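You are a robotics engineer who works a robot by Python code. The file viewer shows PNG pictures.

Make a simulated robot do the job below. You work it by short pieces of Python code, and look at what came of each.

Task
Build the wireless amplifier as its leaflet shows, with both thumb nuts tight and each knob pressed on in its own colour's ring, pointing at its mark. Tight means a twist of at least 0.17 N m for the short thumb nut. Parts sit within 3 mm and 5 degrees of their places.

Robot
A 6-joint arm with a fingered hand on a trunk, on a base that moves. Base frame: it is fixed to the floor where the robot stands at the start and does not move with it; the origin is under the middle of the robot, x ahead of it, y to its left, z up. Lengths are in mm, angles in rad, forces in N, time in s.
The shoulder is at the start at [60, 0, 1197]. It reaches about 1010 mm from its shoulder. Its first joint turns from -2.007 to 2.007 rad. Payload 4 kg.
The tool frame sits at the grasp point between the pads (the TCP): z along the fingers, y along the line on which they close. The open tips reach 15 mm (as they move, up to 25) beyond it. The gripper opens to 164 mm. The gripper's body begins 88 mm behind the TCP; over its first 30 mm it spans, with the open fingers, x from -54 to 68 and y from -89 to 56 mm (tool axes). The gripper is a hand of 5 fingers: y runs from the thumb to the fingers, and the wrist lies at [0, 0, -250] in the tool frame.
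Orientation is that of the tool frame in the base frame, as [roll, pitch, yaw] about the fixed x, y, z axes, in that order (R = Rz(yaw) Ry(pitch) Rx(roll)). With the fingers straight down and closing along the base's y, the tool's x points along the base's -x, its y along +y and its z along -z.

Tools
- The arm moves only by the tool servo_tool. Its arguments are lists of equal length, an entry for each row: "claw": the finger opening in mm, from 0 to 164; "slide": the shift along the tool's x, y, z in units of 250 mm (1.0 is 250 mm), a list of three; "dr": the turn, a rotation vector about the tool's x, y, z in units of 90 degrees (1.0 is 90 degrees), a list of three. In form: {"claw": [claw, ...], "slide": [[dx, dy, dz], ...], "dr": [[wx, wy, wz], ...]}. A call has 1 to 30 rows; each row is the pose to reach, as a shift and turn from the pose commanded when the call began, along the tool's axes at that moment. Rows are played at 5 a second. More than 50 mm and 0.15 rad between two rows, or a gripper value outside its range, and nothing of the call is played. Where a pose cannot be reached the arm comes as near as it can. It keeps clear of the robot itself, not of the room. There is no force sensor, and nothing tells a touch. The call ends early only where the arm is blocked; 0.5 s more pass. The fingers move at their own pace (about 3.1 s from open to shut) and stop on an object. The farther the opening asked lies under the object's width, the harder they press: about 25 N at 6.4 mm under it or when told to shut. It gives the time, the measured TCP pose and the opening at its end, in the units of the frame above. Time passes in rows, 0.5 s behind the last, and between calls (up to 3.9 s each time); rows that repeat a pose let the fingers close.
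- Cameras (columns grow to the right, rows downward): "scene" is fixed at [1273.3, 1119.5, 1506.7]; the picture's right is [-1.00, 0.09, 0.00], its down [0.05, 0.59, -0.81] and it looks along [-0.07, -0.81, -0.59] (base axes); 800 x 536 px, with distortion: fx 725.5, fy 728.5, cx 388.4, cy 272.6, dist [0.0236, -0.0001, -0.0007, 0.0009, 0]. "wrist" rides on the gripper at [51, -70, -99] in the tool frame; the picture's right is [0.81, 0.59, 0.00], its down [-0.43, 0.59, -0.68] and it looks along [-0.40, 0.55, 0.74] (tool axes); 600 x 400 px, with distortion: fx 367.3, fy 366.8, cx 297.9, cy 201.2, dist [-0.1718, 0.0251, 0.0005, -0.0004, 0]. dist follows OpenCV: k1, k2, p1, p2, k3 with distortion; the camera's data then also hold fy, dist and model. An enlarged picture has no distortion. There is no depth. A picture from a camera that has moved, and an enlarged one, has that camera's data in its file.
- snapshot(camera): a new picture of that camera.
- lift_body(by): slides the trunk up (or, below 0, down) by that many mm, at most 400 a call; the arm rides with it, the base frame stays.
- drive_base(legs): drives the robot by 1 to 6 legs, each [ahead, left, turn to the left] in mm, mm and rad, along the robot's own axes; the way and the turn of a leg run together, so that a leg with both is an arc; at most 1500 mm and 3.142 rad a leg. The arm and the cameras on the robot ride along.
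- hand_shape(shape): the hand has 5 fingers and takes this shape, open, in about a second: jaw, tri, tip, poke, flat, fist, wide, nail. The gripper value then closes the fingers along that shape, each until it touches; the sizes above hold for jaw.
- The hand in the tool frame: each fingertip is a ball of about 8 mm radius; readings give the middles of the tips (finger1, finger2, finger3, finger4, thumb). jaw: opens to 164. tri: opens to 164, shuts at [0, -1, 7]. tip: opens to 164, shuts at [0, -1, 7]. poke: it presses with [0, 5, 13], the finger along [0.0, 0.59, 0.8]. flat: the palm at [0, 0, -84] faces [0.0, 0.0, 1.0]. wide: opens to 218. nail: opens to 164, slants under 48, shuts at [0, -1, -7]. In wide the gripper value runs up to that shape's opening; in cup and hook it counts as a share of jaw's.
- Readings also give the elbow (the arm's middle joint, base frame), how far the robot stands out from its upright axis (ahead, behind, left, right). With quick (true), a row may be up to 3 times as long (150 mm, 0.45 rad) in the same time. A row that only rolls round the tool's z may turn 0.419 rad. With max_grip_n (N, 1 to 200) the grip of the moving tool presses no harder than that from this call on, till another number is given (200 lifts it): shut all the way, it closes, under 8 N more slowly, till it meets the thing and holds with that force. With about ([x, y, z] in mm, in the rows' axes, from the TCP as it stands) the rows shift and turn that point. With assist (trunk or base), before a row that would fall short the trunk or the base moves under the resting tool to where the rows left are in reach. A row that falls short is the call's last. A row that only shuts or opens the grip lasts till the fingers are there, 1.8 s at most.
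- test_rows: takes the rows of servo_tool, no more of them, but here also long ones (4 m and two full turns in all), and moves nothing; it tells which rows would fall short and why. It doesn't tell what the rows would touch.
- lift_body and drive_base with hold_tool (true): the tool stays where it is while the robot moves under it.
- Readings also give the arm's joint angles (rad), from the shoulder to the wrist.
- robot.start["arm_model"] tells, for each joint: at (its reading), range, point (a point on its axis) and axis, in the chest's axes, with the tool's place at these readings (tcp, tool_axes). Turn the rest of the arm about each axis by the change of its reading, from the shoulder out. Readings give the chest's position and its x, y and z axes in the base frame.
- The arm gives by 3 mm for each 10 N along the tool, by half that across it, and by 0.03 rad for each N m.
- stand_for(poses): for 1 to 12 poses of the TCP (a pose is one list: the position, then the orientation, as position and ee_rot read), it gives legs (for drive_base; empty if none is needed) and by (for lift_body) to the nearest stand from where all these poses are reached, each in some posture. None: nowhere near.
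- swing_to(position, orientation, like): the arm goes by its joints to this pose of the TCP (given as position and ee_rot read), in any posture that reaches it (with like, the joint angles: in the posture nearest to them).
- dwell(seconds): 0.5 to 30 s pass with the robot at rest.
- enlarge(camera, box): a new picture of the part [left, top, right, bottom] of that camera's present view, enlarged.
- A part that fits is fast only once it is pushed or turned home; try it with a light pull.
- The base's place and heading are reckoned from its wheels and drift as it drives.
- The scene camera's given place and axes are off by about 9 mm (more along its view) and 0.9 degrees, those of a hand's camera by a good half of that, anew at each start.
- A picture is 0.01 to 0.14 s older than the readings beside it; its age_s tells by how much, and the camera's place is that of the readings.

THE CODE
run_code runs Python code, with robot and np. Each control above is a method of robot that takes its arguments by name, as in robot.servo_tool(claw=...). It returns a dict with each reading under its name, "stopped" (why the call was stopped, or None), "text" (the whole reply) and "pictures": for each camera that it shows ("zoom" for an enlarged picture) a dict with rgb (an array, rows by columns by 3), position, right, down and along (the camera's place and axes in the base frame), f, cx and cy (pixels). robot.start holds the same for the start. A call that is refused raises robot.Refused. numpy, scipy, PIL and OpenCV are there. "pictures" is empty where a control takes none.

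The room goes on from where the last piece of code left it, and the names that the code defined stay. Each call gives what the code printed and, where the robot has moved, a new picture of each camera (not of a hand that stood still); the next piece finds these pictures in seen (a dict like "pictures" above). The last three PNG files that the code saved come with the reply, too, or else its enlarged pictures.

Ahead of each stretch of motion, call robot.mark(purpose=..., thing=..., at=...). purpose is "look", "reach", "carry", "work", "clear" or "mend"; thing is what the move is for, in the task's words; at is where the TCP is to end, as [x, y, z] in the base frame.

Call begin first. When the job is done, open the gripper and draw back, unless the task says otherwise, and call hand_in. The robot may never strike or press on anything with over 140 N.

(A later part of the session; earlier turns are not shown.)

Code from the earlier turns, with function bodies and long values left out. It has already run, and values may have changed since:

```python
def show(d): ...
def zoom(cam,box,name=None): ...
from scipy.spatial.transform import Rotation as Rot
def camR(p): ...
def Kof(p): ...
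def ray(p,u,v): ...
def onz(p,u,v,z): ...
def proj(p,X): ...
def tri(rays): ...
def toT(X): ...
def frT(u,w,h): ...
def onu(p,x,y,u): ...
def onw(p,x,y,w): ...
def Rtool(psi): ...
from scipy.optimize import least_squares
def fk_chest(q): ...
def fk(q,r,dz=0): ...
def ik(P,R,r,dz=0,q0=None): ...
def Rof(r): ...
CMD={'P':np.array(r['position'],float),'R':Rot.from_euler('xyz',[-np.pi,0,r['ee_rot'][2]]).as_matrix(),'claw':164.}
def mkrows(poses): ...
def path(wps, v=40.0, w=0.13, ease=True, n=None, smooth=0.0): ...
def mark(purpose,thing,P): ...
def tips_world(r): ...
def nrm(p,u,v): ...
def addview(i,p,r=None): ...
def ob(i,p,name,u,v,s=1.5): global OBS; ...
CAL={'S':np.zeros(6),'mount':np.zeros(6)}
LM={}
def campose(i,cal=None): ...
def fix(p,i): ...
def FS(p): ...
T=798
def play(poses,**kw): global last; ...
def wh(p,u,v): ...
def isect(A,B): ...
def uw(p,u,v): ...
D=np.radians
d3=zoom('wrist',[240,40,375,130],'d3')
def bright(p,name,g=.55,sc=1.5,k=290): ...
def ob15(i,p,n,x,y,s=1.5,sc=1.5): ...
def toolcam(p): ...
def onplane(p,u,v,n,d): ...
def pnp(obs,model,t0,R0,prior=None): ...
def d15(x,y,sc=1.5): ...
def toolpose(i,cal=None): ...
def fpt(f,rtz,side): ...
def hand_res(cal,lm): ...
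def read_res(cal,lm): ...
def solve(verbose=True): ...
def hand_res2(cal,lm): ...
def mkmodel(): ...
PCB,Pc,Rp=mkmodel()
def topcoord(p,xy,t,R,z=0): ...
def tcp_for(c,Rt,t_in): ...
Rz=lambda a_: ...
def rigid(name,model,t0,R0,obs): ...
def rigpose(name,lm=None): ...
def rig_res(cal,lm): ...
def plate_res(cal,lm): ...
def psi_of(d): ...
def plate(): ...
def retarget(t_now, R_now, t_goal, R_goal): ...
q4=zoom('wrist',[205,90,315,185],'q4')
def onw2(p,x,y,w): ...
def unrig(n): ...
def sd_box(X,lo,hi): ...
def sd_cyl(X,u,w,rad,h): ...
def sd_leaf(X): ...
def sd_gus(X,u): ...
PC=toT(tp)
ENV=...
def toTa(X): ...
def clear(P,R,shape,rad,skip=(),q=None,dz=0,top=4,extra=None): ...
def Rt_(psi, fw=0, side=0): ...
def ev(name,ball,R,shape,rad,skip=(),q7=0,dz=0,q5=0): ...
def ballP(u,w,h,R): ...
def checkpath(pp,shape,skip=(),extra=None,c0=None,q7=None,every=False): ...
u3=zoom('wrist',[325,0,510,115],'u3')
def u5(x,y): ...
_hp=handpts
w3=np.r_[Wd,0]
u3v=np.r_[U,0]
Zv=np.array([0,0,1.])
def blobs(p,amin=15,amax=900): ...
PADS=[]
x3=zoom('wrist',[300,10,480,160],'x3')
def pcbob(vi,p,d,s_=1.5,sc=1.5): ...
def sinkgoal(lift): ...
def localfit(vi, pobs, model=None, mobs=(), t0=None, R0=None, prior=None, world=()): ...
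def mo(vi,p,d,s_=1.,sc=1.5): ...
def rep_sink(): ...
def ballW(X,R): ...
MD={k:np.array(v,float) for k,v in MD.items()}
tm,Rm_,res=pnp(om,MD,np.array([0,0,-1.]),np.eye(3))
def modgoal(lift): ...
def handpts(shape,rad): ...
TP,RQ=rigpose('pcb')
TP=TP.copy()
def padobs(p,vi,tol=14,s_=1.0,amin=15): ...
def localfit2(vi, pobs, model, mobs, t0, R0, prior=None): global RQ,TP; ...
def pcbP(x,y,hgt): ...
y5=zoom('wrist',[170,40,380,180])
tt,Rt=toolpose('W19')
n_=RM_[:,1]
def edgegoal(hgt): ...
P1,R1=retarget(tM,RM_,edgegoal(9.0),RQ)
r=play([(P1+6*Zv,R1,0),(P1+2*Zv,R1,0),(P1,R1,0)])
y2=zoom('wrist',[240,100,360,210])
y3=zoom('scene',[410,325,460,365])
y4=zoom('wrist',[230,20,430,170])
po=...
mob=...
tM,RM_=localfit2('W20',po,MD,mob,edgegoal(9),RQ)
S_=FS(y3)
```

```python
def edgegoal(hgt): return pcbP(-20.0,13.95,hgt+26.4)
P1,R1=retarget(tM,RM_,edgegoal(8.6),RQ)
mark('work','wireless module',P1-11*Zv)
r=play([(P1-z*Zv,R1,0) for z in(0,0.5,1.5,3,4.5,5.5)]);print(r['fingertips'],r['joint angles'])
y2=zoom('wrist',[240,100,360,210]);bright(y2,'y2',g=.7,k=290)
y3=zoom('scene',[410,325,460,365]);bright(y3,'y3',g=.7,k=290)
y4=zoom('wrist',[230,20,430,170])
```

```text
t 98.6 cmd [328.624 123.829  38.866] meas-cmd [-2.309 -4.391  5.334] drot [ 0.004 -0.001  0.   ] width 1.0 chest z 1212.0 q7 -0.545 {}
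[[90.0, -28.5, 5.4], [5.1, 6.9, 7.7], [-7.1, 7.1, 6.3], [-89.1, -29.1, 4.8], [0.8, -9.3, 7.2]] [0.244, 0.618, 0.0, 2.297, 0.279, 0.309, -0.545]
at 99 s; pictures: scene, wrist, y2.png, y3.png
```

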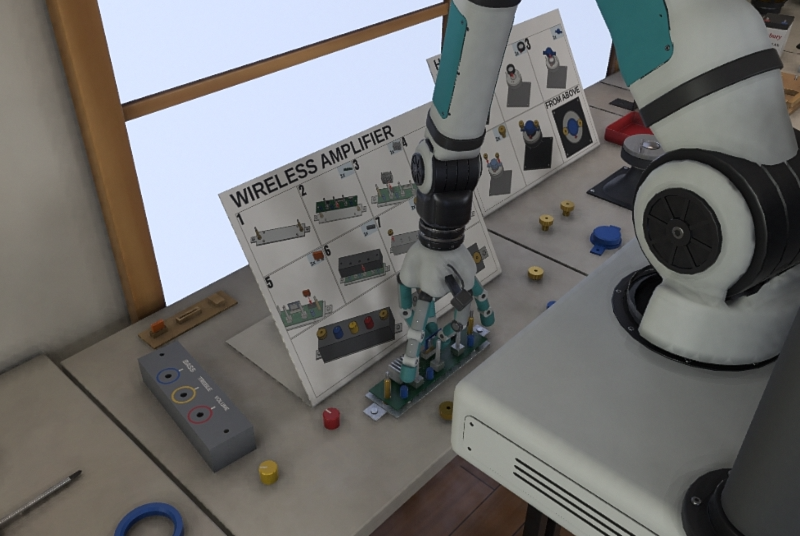

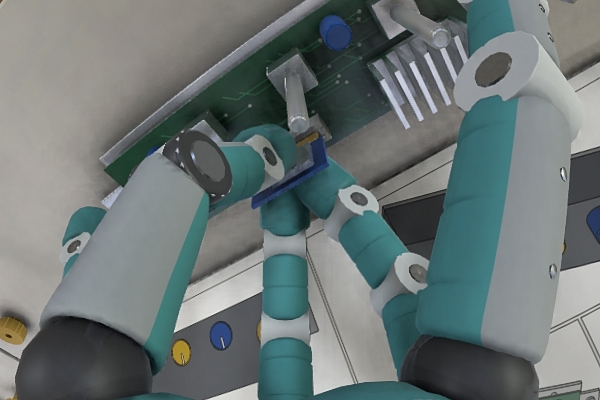

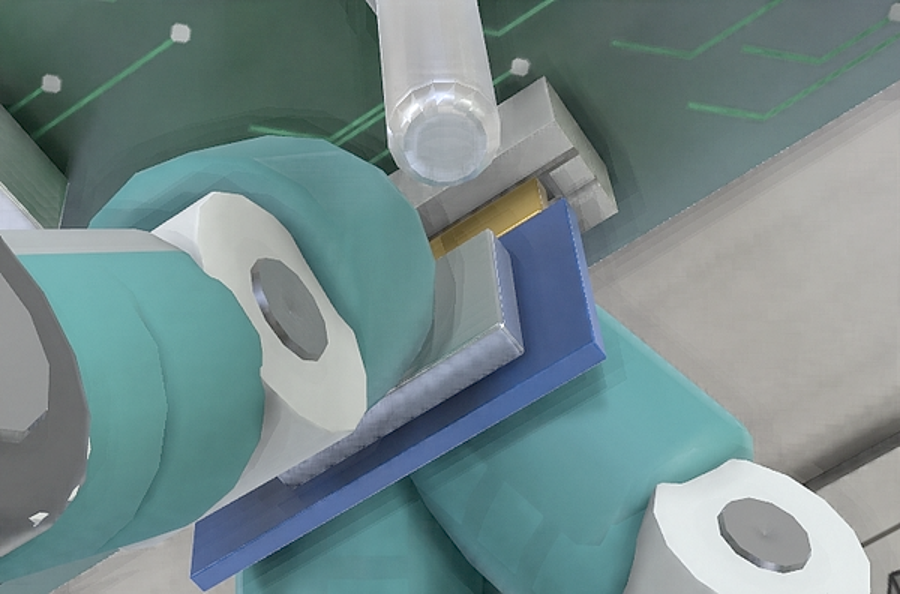

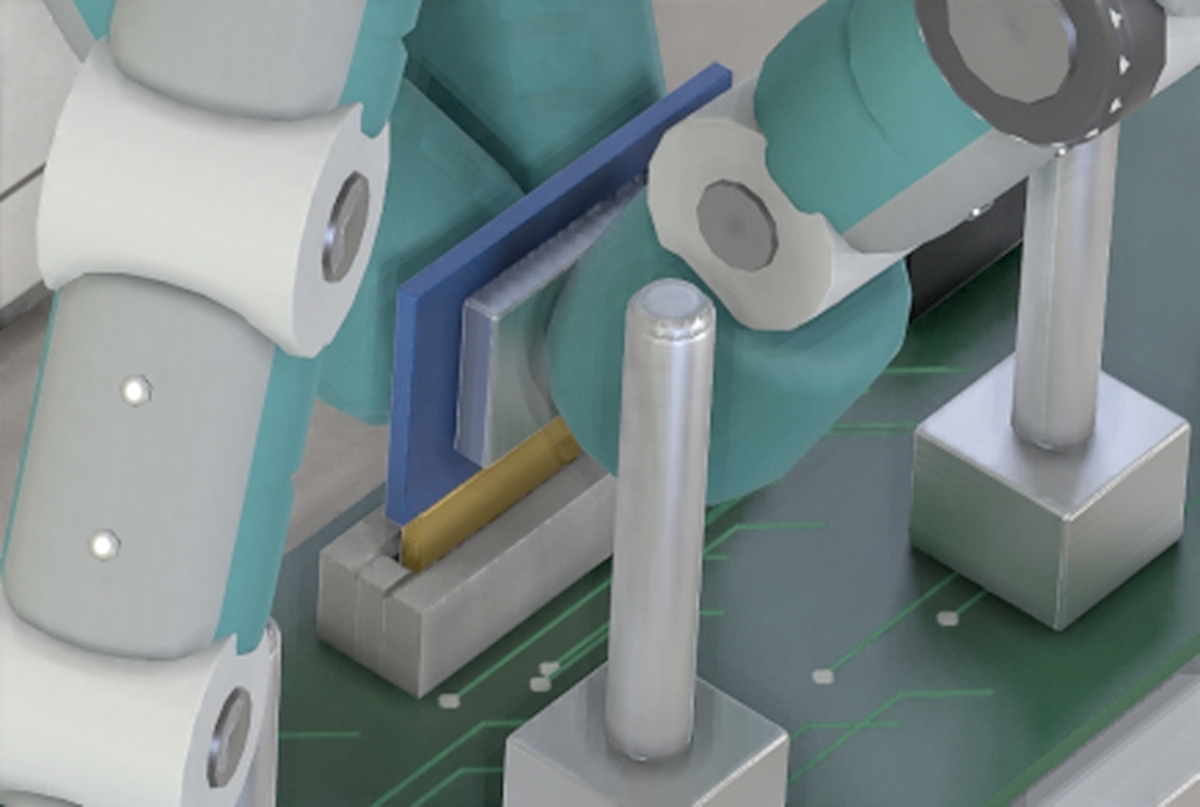

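```python
addview('W21',y2,r)
SP=mo('S',y3,dict(p_shY=(671,298),p_sBL=(319,551)),1.5)
for xy in[(449,701),(541,684),(823,676),(947,619)]:
    X=topcoord(FS(y3),d15(*xy),TP,RQ);k=np.linalg.norm(np.array(PADS)-X,axis=1).argmin();SP+=mo('S',y3,{'a%d'%k:xy},1.)
po=padobs(y4,'W21')+mo('W21',y2,dict(p_shY=(443,144),p_sBL=(619,212),p_sFL=(572,142)),2)+SP
mob=mo('W21',y2,dict(TFL=(594,338),TBL=(607,357),TFR=(191,577),TBR=(204,592),BFL=(563,196)),1.5)+mo('S',y3,dict(TFL=(414,299),TBL=(397,289),BFL=(402,526),BBL=(385,516),TBR=(716,62),TFR=(733,71)),1.5)
tM,RM_=localfit2('W21',po,MD,mob,edgegoal(7),RQ)
print('edge ends',[RQ.T@(RM_@np.array([x,0,26.4])+tM-TP) for x in(15,-15)])
# the slot's ends from the earlier views, front and back
tp,Rq=rigpose('pcb')
for nm,p,vi,xy in[('d3 L',d3,'W3',(378,207)),('d3 L',d3,'W3',(366,200)),('d3 R',d3,'W3',(259,360)),('d3 R',d3,'W3',(249,354))]:
    Pc0=mkmodel();print(nm,topcoord(fix(p,vi),xy,Pc0[1],Pc0[2],z=-7.2))
bright(x3,'t1',g=.7,k=290,sc=2)
```

```text
pads W21 12 of 16 shift [-1.413 -5.407]
view [ 0.343 -0.501  0.392] [-0.848 -1.077 -1.34 ] pcb shift [0.038 0.16  0.009] [ 0.046  0.021 -0.167]
res pcb [-0.  -0.   0.3 -0.   0.4 -0.1  0.   0.2  0.2  0.2  0.3  0.1  0.2  0.2  0.4  0.1  0.2 -0.2 -0.3  0.6 -0.1  0.4 -0.2  0.3  0.  -0.1 -0.5 -0.3 -5.3 -7.7  0.6
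  0.5 -0.1  0.3 -0.2 -0.5 -1.1  0.9 -0.1  0.   0.6 -0.8]
res part [ 0.2  0.6  0.3  0.1 -0.4 -0.5  0.4 -0.5 -0.1  0.3  0.7  0.6 -0.1 -0.   0.6  0.1 -0.  -0.6 -0.7 -0.5  0.   0.3]
sigma part [0.069 0.28  0.263] [0.387 0.328 0.274]
in hand [ 1.013 -0.345 -2.29 ] [-3.265 -5.569  2.077] off [ 2.568  3.534 -5.213]
part in pcb [-20.244  13.57  -32.853] [-0.61   0.076  0.043]
edge ends [array([-5.209, 13.862, -6.474]), array([-35.209,  13.84 ,  -6.435])]
d3 L [-4.37  15.141 -7.2  ]
d3 L [-4.499 13.027 -7.2  ]
d3 R [-35.314  14.935  -7.2  ]
d3 R [-35.314  13.02   -7.2  ]
at 99 s; pictures: t1.png
```

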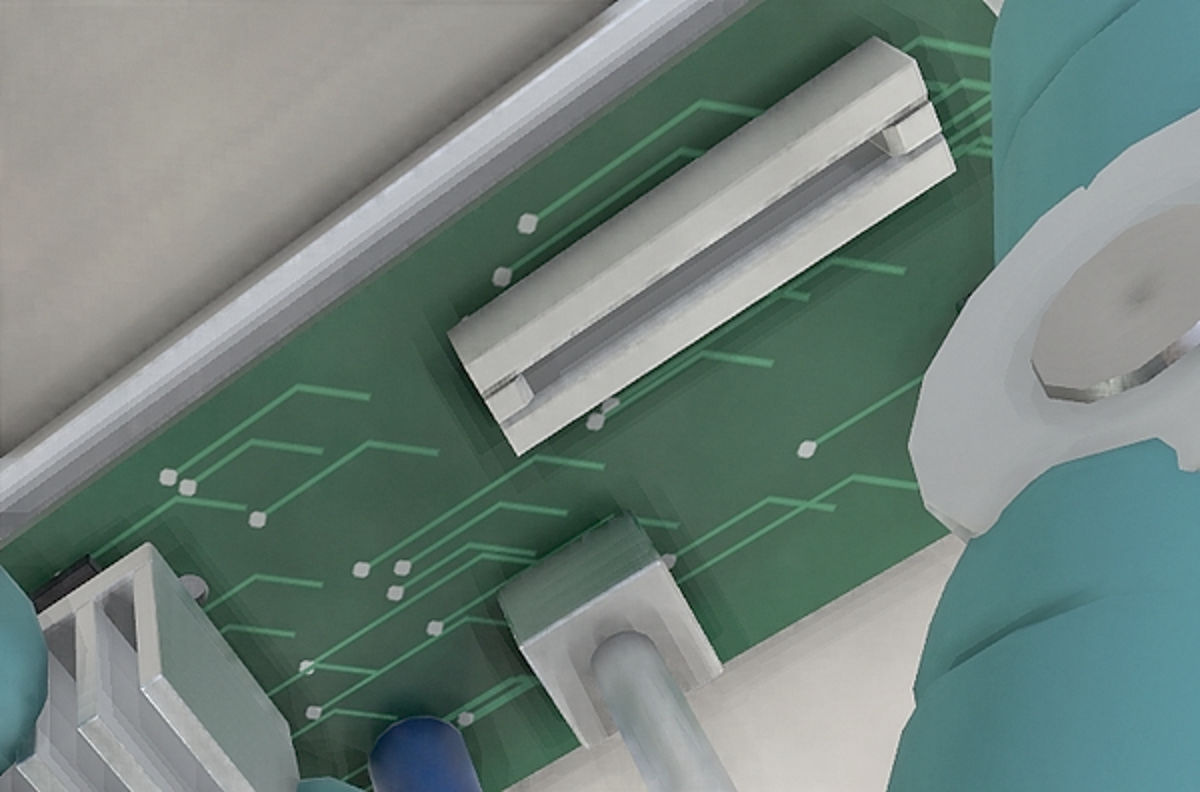

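```python
P2=CMD['P']+0.25*u3v;R2=CMD['R']
mark('work','wireless module',P2-8*Zv)
r=play([(P2-z*Zv,R2,0) for z in(0,1,2.5,4,5.5,7,8)],max_grip_n=25);print(r['fingertips'],r['joint angles'])
y2=zoom('wrist',[240,100,360,210]);bright(y2,'y2',g=.7,k=290)
y3=zoom('scene',[410,325,460,365]);bright(y3,'y3',g=.7,k=290)
y4=zoom('wrist',[230,20,430,170])
```

```text
t 100.5 cmd [328.874 123.829  30.866] meas-cmd [-3.253 -3.671  8.534] drot [ 0.004 -0.001  0.002] width 1.8 chest z 1211.7 q7 -0.555 {}
[[89.2, -28.7, 5.1], [5.6, 5.7, 6.3], [-5.0, 5.9, 6.3], [-89.1, -29.1, 4.8], [0.8, -9.3, 7.2]] [0.246, 0.637, 0.0, 2.29, 0.29, 0.298, -0.555]
at 100 s; pictures: scene, wrist, y2.png, y3.png
```

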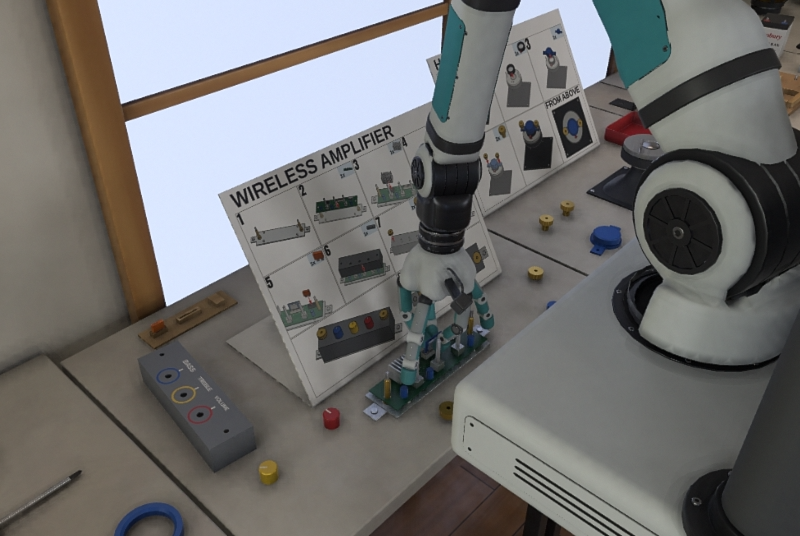

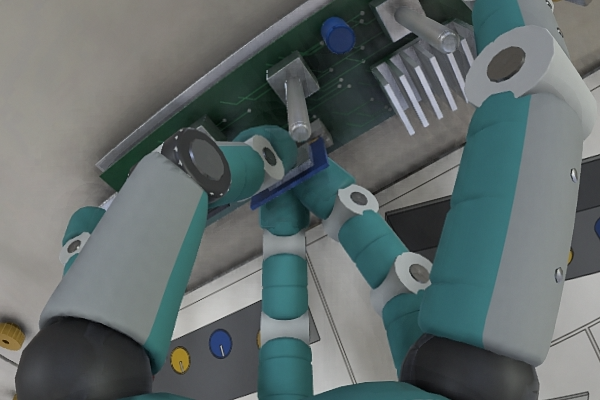

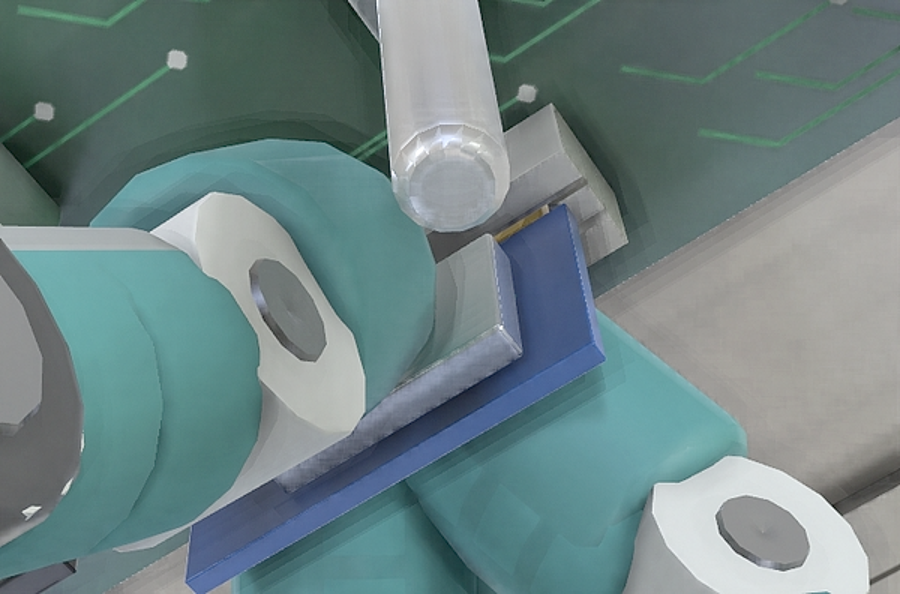

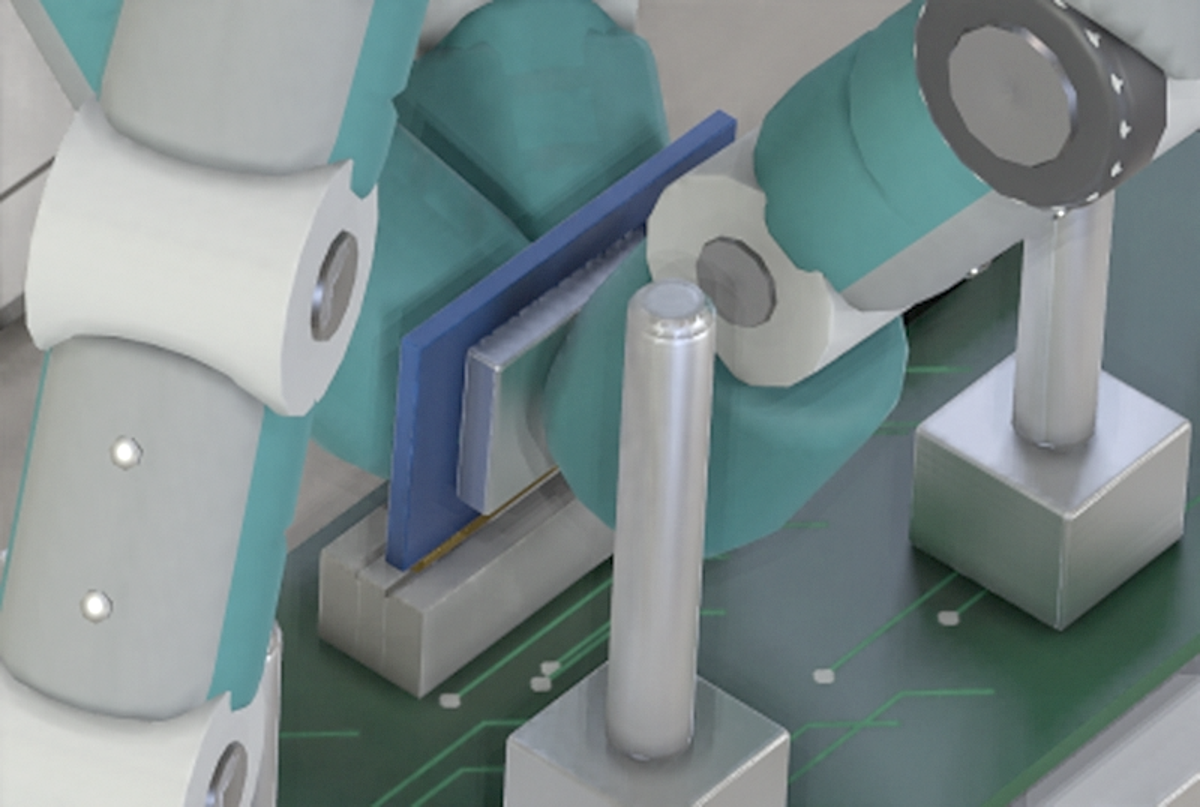

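```python
addview('W22',y2,r)
po=padobs(y4,'W22')+mo('W22',y2,dict(p_shY=(451,190),p_sBL=(629,242)),2)+SP
mob=mo('W22',y2,dict(TFL=(592,343),TBL=(606,361),TFR=(186,583),TBR=(199,597),BFL=(565,202)),1.5)+mo('S',y3,dict(TFL=(418,347),TBL=(401,337),BFL=(403,573),BBL=(386,563),TBR=(720,110),TFR=(737,119)),1.5)
tM,RM_=localfit2('W22',po,MD,mob,edgegoal(3),RQ)
print('edge ends',[RQ.T@(RM_@np.array([x,0,26.4])+tM-TP) for x in(15,-15)],'shoulder',RQ.T@(RM_@np.array([0,0,20.7])+tM-TP))
tt,Rt=toolpose('W22');print('tips in pcb',(np.array(r['fingertips'])@Rt.T+tt-TP)@RQ)
```

```text
pads W22 12 of 14 shift [ 2.378 -1.745]
view [-0.415 -0.14  -0.006] [-1.093 -1.481 -2.103] pcb shift [0.044 0.129 0.01 ] [ 0.066  0.046 -0.156]
res pcb [-0.1 -0.1  0.2 -0.1  0.2 -0.   0.1  0.2  0.2  0.2  0.3  0.1  0.2  0.2  0.5 -0.   0.1 -0.2 -0.4  0.5 -0.1  0.4 -0.1  0.3 -0.4 -0.5 -0.6 -0.   0.6  0.5 -0.
  0.5  0.  -0.3 -0.9  1.1  0.1  0.1  0.8 -0.7]
res part [ 0.4  0.2  0.   0.3 -0.5 -0.9  0.3 -0.3 -0.9 -0.4  0.5  0.6 -0.2 -0.1  0.4 -0.5 -0.2 -1.3 -1.  -0.4 -0.3  0.6]
sigma part [0.069 0.279 0.265] [0.389 0.333 0.276]
in hand [ 1.149 -0.917 -3.434] [-3.916 -5.486  2.072] off [ 2.952  3.425 -7.827]
part in pcb [-20.387  13.171 -28.647] [-1.301  0.175  0.146]
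edge ends [array([-5.308, 13.808, -2.3  ]), array([-35.308,  13.733,  -2.208])] shoulder [-20.325  13.641  -7.952]
tips in pcb [[  66.988  -17.83   -30.097]
 [ -14.768   19.174  -19.122]
 [ -25.303   19.719  -18.063]
 [-110.385  -12.42   -12.754]
 [ -20.009    4.312  -18.407]]
at 100 s; pictures: none, as the robot has not moved
```

```python
ENV['module']=lambda X:sd_box(X,[PC[0]-37.2,PC[1]+10,0],[PC[0]-3.2,PC[1]+15,42])
P3=CMD['P'].copy();R3=CMD['R'].copy()
mark('work','wireless module',P3-2*Zv)
r=play([(P3-2*Zv,R3,0),(P3-2*Zv,R3,0),(P3+2*Zv,R3,0),(P3+5*Zv,R3,0)],max_grip_n=200)
fc=np.mean([toT(LM[n]) for n in('fu_TFL','fu_TBL','fu_TFR','fu_TBR')],0);fpsi=np.degrees(psi_of(LM['fu_TFL']+LM['fu_TBL']-LM['fu_TFR']-LM['fu_TBR']));print(fc,fpsi)
OFF=frT(3.0,4.2,-1.5)-frT(0,0,0)
Rf=Rt_(0.9,0,-6);Pf=ballP(fc[0],fc[1]+1.0,fc[2]-4.2,Rf)
mark('clear','wireless module',P3+45*Zv)
r=play([(P3+5*Zv,R3,12.),(P3+10*Zv,R3,20.),(P3+26*Zv,R3,22.),(P3+48*Zv,R3,24.)])
wps=[(frT(345,135,170),Rt_(0),24),(frT(440,225,305),Rt_(0,0,-3),24),(frT(530,340,322),Rf,24),(frT(572,432,265),Rf,24),(Pf+120*Zv-3*w3,Rf,24),(Pf+22*Zv,Rf,24)]
pp=path(wps,v=42,smooth=0.8)
checkpath(pp,'tri');print(clear(Pf-OFF,Rf,'tri',20,top=5))
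y3=zoom('scene',[410,325,460,365]);bright(y3,'y3',g=.7,k=290)
```

```text
t 102.0 cmd [328.874 123.829  35.866] meas-cmd [-2.968 -3.535  4.034] drot [ 0.006 -0.001  0.002] width 1.8 chest z 1211.7 q7 -0.55 {}
[572.304 441.577  26.585] 0.7011072617260224
t 104.1 cmd [328.874 123.829  78.866] meas-cmd [-2.335 -3.758  2.734] drot [ 0.004 -0.001  0.   ] width 23.2 chest z 1211.6 q7 -0.482 {}
rows 21 worst [((8.5, 'winpost', '30'), 20), ((9.0, 'winpost', '30'), 19), ((9.9, 'winpost', '30'), 18)] end q [-0.22  1.18  0.    1.04  0.13  0.9   0.14]
[(3.9, 'fuse_r', '22'), (8.5, 'winpost', '30'), (11.7, 'table', '32'), (16.4, 'cover', '12'), (17.5, 'wall', '30')]
at 104 s; pictures: scene, wrist, y3.png
```

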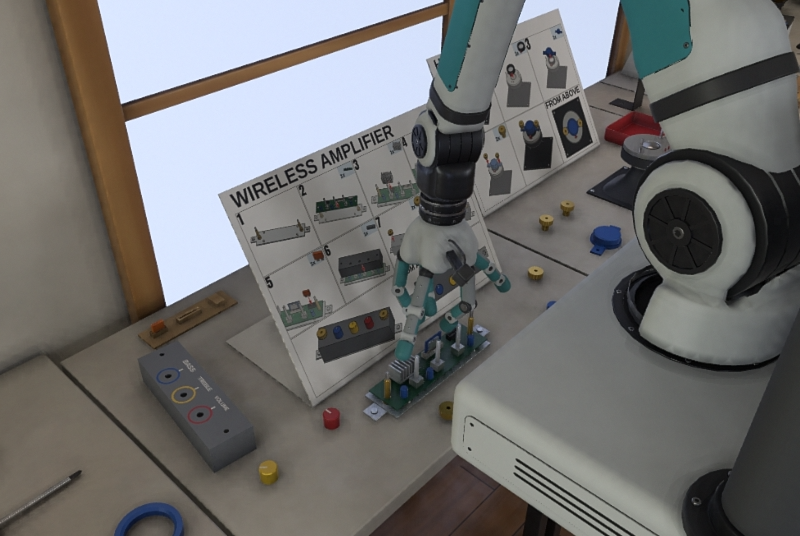

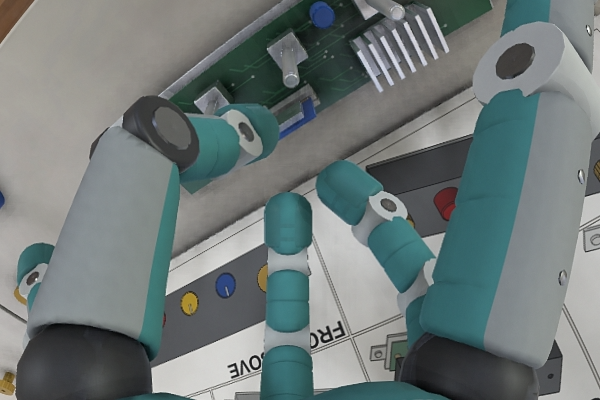

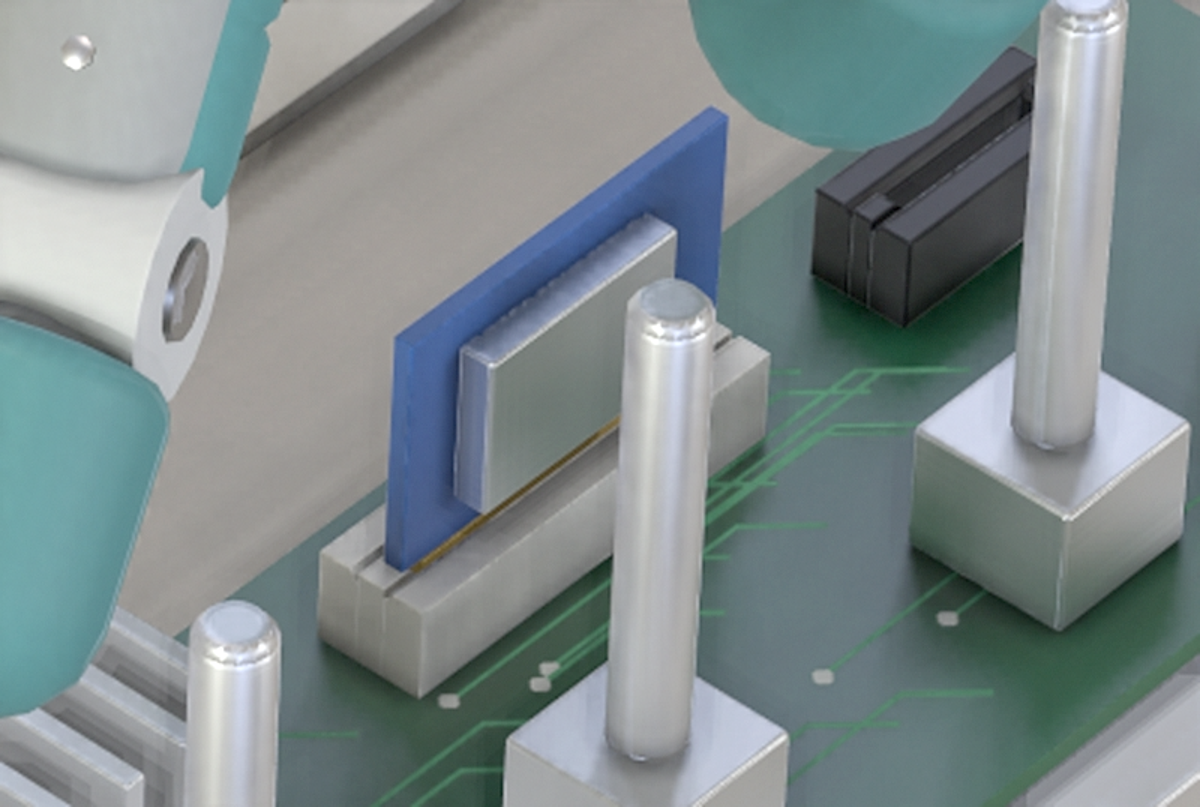

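```python
Y3=FS(y3)
for nm,xy,z in[('BL',(814,192),-7.8),('FL',(909,243),-7.8),('BR',(1014,45),-7.8),('FLb',(904,328),0),('BLb',(812,274),0),('slotLF',(896,207),-7.3),('slotLB',(877,196),-7.3)]: print(nm,topcoord(Y3,d15(*xy),TP,RQ,z=z))
mark('reach','fuse',Pf)
r=play(pp);print(r['fingertips'],r['joint angles'])
y2=zoom('wrist',[230,80,370,200]);bright(y2,'y2',g=.7,k=290)
y3=zoom('scene',[115,265,215,350]);bright(y3,'y3',g=.7,k=290)
```

```text
BL [-54.586  18.374  -7.8  ]
FL [-54.938   9.849  -7.8  ]
BR [-77.285  18.384  -7.8  ]
FLb [-54.789   9.678   0.   ]
BLb [-54.806  18.269   0.   ]
slotLF [-57.832  13.405  -7.3  ]
slotLB [-57.832  15.17   -7.3  ]
t 109.4 cmd [574.572 446.777  49.847] meas-cmd [-1.552 -2.663  1.053] drot [ 0.004 -0.006 -0.   ] width 23.6 chest z 1212.7 q7 0.145 {}
[[110.3, -35.3, -7.7], [11.2, 15.5, 6.6], [-12.0, 16.9, 6.1], [-113.1, -36.0, -10.2], [0.9, -20.0, 7.0]] [-0.223, 1.171, 0.0, 1.049, 0.126, 0.902, 0.145]
at 109 s; pictures: scene, wrist, y2.png, y3.png
```

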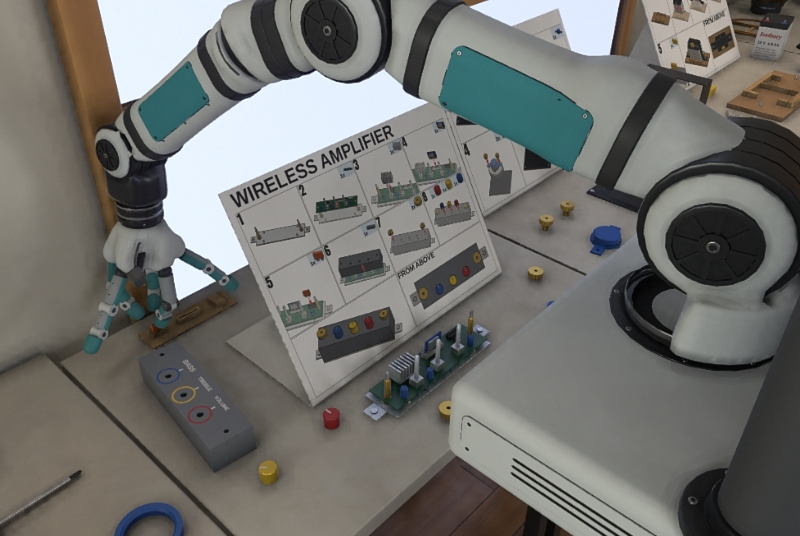

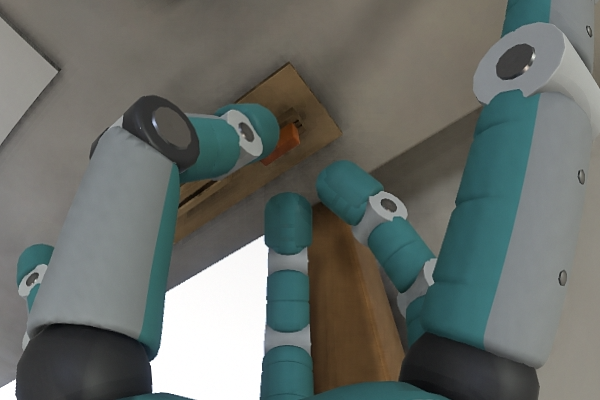

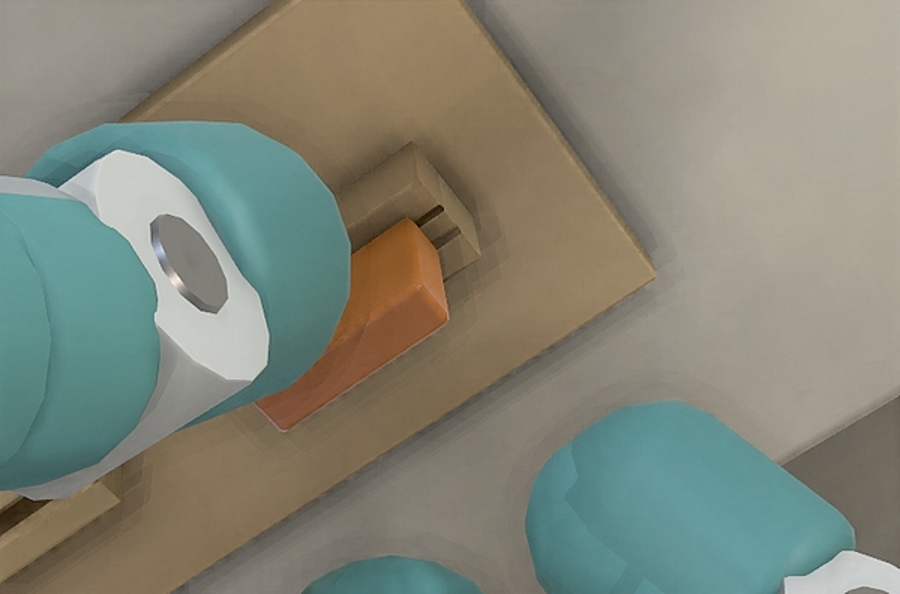

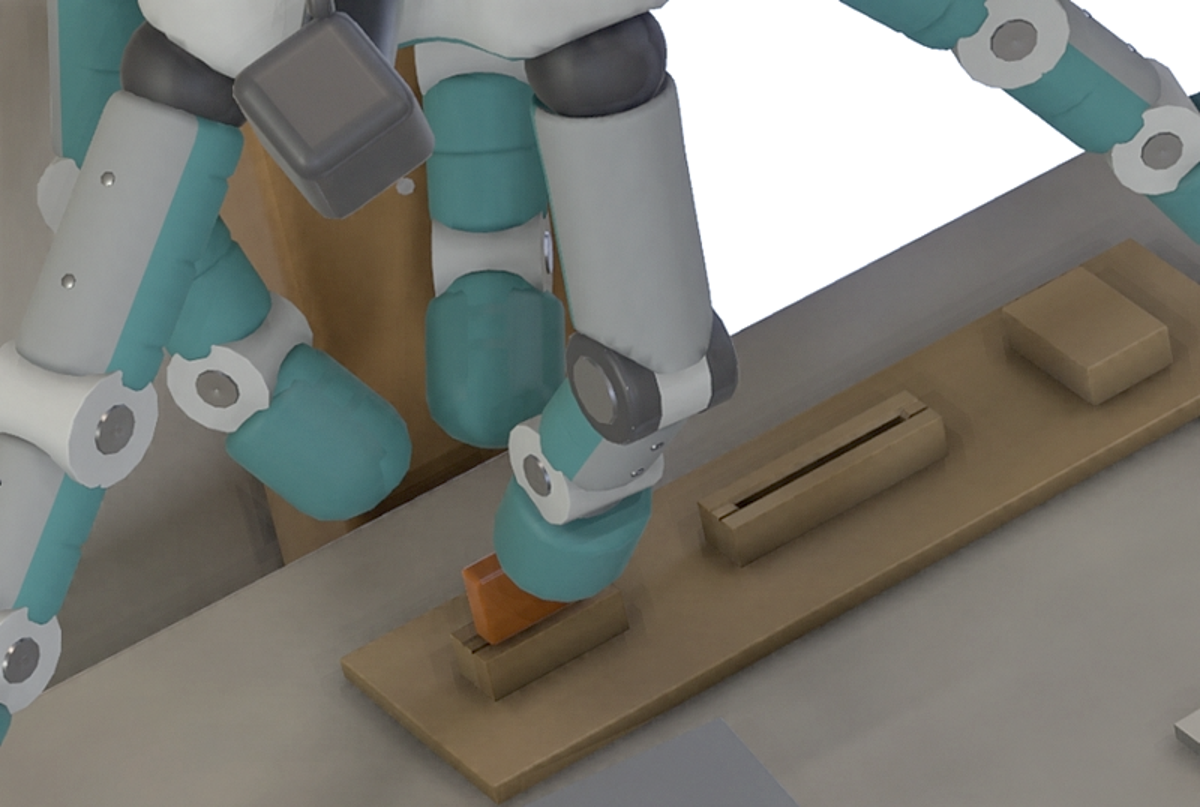

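```python
addview('W23',y2,r)
wo=[(LM[n],nrm(y2,*d15(*xy)),2.5/y2['f']) for n,xy in dict(fu_TFL=(424,283),fu_TBL=(451,322),fu_TBR=(283,433)).items()]
localfit('W23',[],world=wo)
OFF=CMD['P']-toolpose('W23')[0];print(toT(CMD['P'])-toT(toolpose('W23')[0]))
Pf=ballP(fc[0],fc[1]+1.0,fc[2]-4.2,Rf);Pc_=CMD['P'].copy()
mark('reach','fuse',Pf)
pp=[(Pc_*(1-k)+Pf*k,Rf,c_) for k,c_ in((.25,24),(.6,24),(.88,20),(1,15))]+[(Pf,Rf,0.)]
r=play(pp,max_grip_n=12);print(r['fingertips'])
mark('carry','fuse',frT(PC[0]-66,PC[1]+14,38))
r=play([(Pf+z*Zv,Rf,0.) for z in(2,7,14,22,28)]);print(r['fingertips'])
y2=zoom('wrist',[230,110,370,230]);bright(y2,'y2',g=.6,k=290)
y3=zoom('scene',[125,285,185,345]);bright(y3,'y3',g=.7,k=290)
```

```text
view [-1.282  1.471 -0.95 ] [ 3.133  2.165 -0.463] res [-1.5 -0.6  0.4 -0.   0.4 -0.2]
[ 0.731  3.82  -0.084]
t 111.6 cmd [572.303 446.397  29.263] meas-cmd [-1.709 -3.513  0.837] drot [ 0.004 -0.006 -0.   ] width 3.9 chest z 1212.6 q7 0.136 {}
[[108.4, -35.7, -6.5], [5.4, 7.0, 7.2], [-6.7, 6.9, 7.0], [-107.1, -34.6, -6.0], [-0.1, -9.5, 6.1]]
t 113.1 cmd [572.303 446.397  57.263] meas-cmd [-3.904 -3.687  2.037] drot [ 0.002 -0.006 -0.   ] width 3.4 chest z 1212.7 q7 0.141 {}
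[[89.7, -29.6, 5.1], [5.4, 7.0, 7.2], [-7.3, 8.8, 6.5], [-98.1, -31.9, 0.7], [-0.1, -9.5, 6.1]]
at 113 s; pictures: scene, wrist, y2.png, y3.png
```

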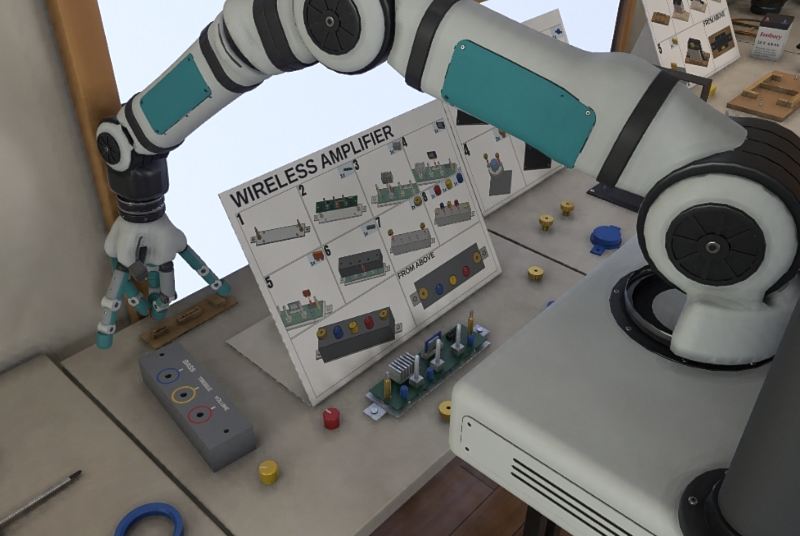

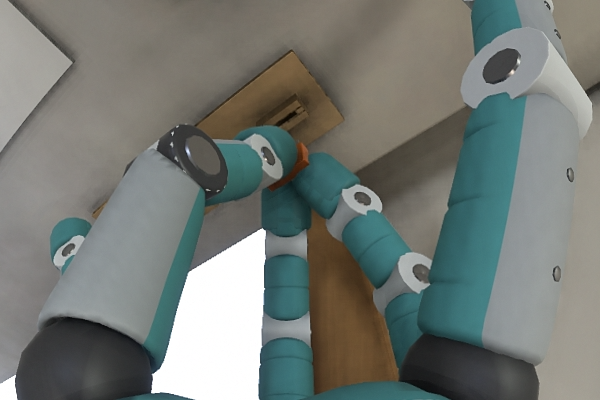

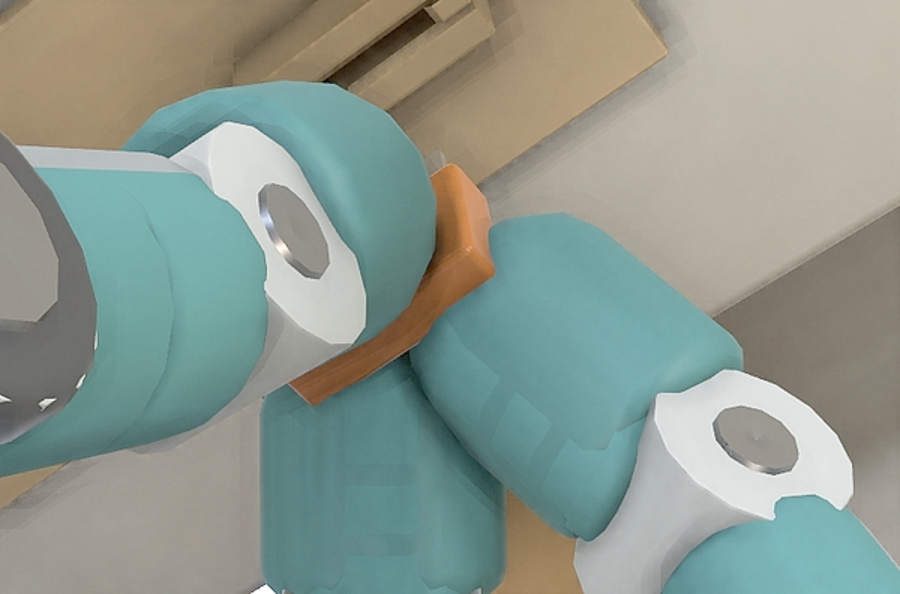

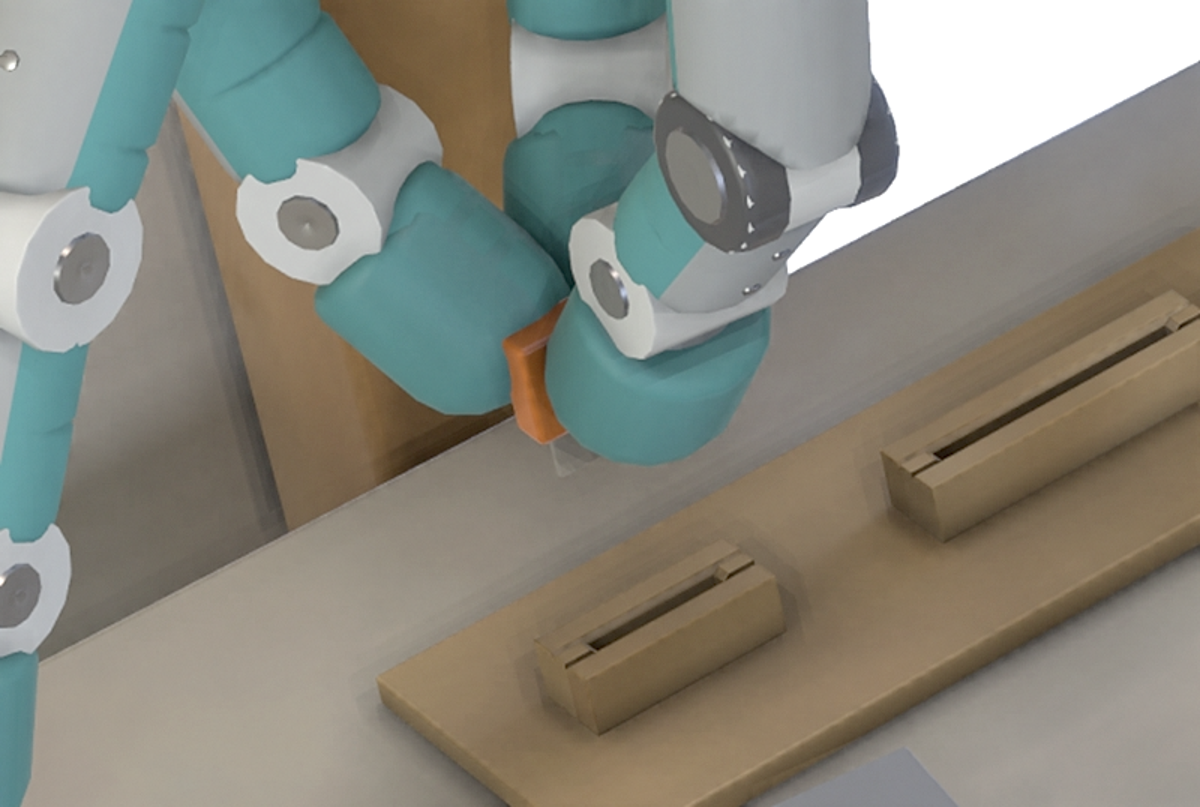

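```python
FU={k:np.array(v,float) for k,v in {'TFL':(9.25,-2.4,0),'TBL':(9.25,2.4,0),'TFR':(-9.25,-2.4,0),'TBR':(-9.25,2.4,0),'BFL':(9.25,-2.4,12.8),'BBL':(9.25,2.4,12.8),'BFR':(-9.25,-2.4,12.8)}.items()}
addview('W24',y2,r)
mob=mo('W24',y2,dict(TFL=(468,247),TBL=(497,274),TFR=(289,384),TBR=(314,407),BFL=(451,163)),2)+mo('S',y3,dict(TBL=(502,343),TFL=(524,357),BFL=(543,445)),2)
wo=[(onz(fix(u3,'W10'),0,0,T),np.zeros(2),1e9)]
tt,Rt=toolpose('W24')
tF,RF=localfit('W24',[],FU,mob,tt+Rt@np.array([0,-1,3.]),Rtool(0));tt,Rt=toolpose('W24')
tf,Rf_=Rt.T@(tF-tt),Rt.T@RF;print(tf,np.degrees(Rot.from_matrix(Rf_).as_rotvec()))
n_=RF[:,1];print('blade',RF.T@(onplane(FS(y3),*d15(565,477),n_,n_@tF-.5)-tF),RF.T@(onplane(fix(y2,'W24'),*d15(441,152),n_,n_@tF-.5)-tF))
print('tips on fuse',(np.array(r['fingertips'])-tf)@Rf_)
```

```text
view [ 0.11  -0.185  0.231] [-0.587 -0.522 -0.007] res [-1.4 -1.1  1.5  3.1 -1.7 -3.1  3.   1.1 -0.3  0.1 -1.4 -1.5  0.2  0.2  1.3  1.3]
[-0.632  0.952  6.512] [-1.312 -6.385 -2.848]
blade [ 7.   -0.5  19.31] [ 7.454 -0.5   19.624]
tips on fuse [[ 90.978 -25.884 -12.175]
 [  5.772   6.332   0.172]
 [ -6.999   7.498   0.927]
 [-95.806 -37.643   4.163]
 [  0.987 -10.401  -0.735]]
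at 113 s; pictures: none, as the robot has not moved
```

```python
def fprior(vi,y0=-1.1):
    def pr(t,R,cal):
        tt,Rt=toolpose(vi,cal);return np.array([((Rt.T@(R@np.array([0,0,3.5])+t-tt))[1]-y0)/.25])
    return pr
tF,RF=localfit('W24',[],FU,mob,tF,RF,prior=fprior('W24'));tt,Rt=toolpose('W24')
tf,Rf_=Rt.T@(tF-tt),Rt.T@RF;print(tf,np.degrees(Rot.from_matrix(Rf_).as_rotvec()))
n_=RF[:,1];print('blade',RF.T@(onplane(FS(y3),*d15(565,477),n_,n_@tF-.5)-tF),RF.T@(onplane(fix(y2,'W24'),*d15(441,152),n_,n_@tF-.5)-tF))
ENV.pop('fuse_r');ENV['fuseblock']=lambda X:sd_box(X,[560.5,437.5,0],[584,446,13])
def fusegoal(hgt): return pcbP(-66.0,14.05,hgt+19.3)
Rf_g=Rot.from_rotvec([0,D(-6.2),D(-1.5)]).as_matrix()
Rn=RQ@Rf_g.T;OFF=frT(2.5,3.6,-2.6)-frT(0,0,0)
Pn=fusegoal(15)-Rn@tf+OFF;print(toT(Pn))
wps=[(Pf+150*Zv-8*w3,Rf,0),(frT(560,415,290),Rf,0),(frT(490,320,330),Rn,0),(frT(370,200,290),Rn,0),(Pn+110*Zv+3*w3,Rn,0),(Pn+30*Zv,Rn,0),(Pn,Rn,0)]
pp=path(wps,v=42,smooth=0.8)
held=np.array([[*(Rf_@np.array([x,0,z])+tf),2.5] for x in(-8,8) for z in(0,19)])
CMD['claw']=3;checkpath([(P,R,3) for P,R,c_ in pp],'tri2',extra=held);CMD['claw']=0
_a=handpts('jaw',90);_b=_hp('tri',9.7)
def sagged(shape,rad):
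    a1,l1=_hp('tri',rad);a2,l2=_hp('jaw',93);k1=[i for i,l in enumerate(l1) if l[0] not in'14'];k=[i for i,l in enumerate(l2) if l[0] in'14']
    return np.vstack([a1[k1],a2[k]]),[l1[i] for i in k1]+[l2[i]+'s' for i in k]
_h2=handpts
def handpts(shape,rad): return sagged(shape,rad) if shape=='sag' else _h2(shape,rad)
print('seated',clear(Pn-OFF-13.7*Zv,Rn,'sag',9.7,top=7));CMD['claw']=3;checkpath([(P,R,3) for P,R,c_ in pp],'sag',extra=held);CMD['claw']=0
```

```text
view [-0.193  0.282 -0.522] [ 0.889  0.229 -0.129] res [-1.4 -2.   1.9  2.8 -3.4 -2.6  1.6  2.2 -0.1 -0.6 -1.5 -1.7  0.1  0.2  1.1  1.   0.6]
[ 0.759 -1.09   3.407] [-2.324 -6.823 -2.772]
blade [ 6.993 -0.5   19.601] [ 7.387 -0.5   19.563]
[282.438 125.444  48.602]
rows 22 worst [((2.9, 'shB', '12'), 21), ((9.2, 'shY', '12s'), 20), ((12.8, 'winpost', 'palm'), 0)] end q [ 0.38  0.61  0.    2.29  0.35  0.3  -0.69]
seated [(-1.3, 'shY', '11s'), (2.1, 'holder', '32'), (5.4, 'sink', '12s'), (6.2, 'cap1', '12s'), (6.5, 'postR', 'T1'), (8.2, 'cap2', 'T2'), (8.7, 'pcb', '32')]
rows 22 worst [((4.6, 'shY', '12s'), 21), ((10.1, 'postR', 'T2'), 20), ((12.8, 'winpost', 'palm'), 0)] end q [ 0.38  0.61  0.    2.29  0.35  0.3  -0.69]
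at 113 s; pictures: none, as the robot has not moved
```

```python
mark('carry','fuse',Pn)
r=play(pp,max_grip_n=14);print(r['fingertips'],r['joint angles'])
y2=zoom('wrist',[240,100,350,210]);bright(y2,'y2',g=.6,k=290)
y3=zoom('scene',[425,300,480,350]);bright(y3,'y3',g=.6,k=290)
y4=zoom('wrist',[270,0,470,130]);bright(y4,'y4',g=.7,k=290)
```

```text
t 117.9 cmd [282.438 125.444  48.602] meas-cmd [-2.779 -4.906  1.998] drot [ 0.004 -0.     0.   ] width 3.4 chest z 1211.8 q7 -0.672 {}
[[89.0, -29.5, 5.3], [5.4, 7.0, 7.2], [-6.0, 8.0, 7.1], [-98.1, -31.9, 0.7], [-0.3, -8.2, 5.7]] [0.38, 0.599, 0.0, 2.293, 0.339, 0.305, -0.672]
at 118 s; pictures: scene, wrist, y2.png, y3.png, y4.png
```

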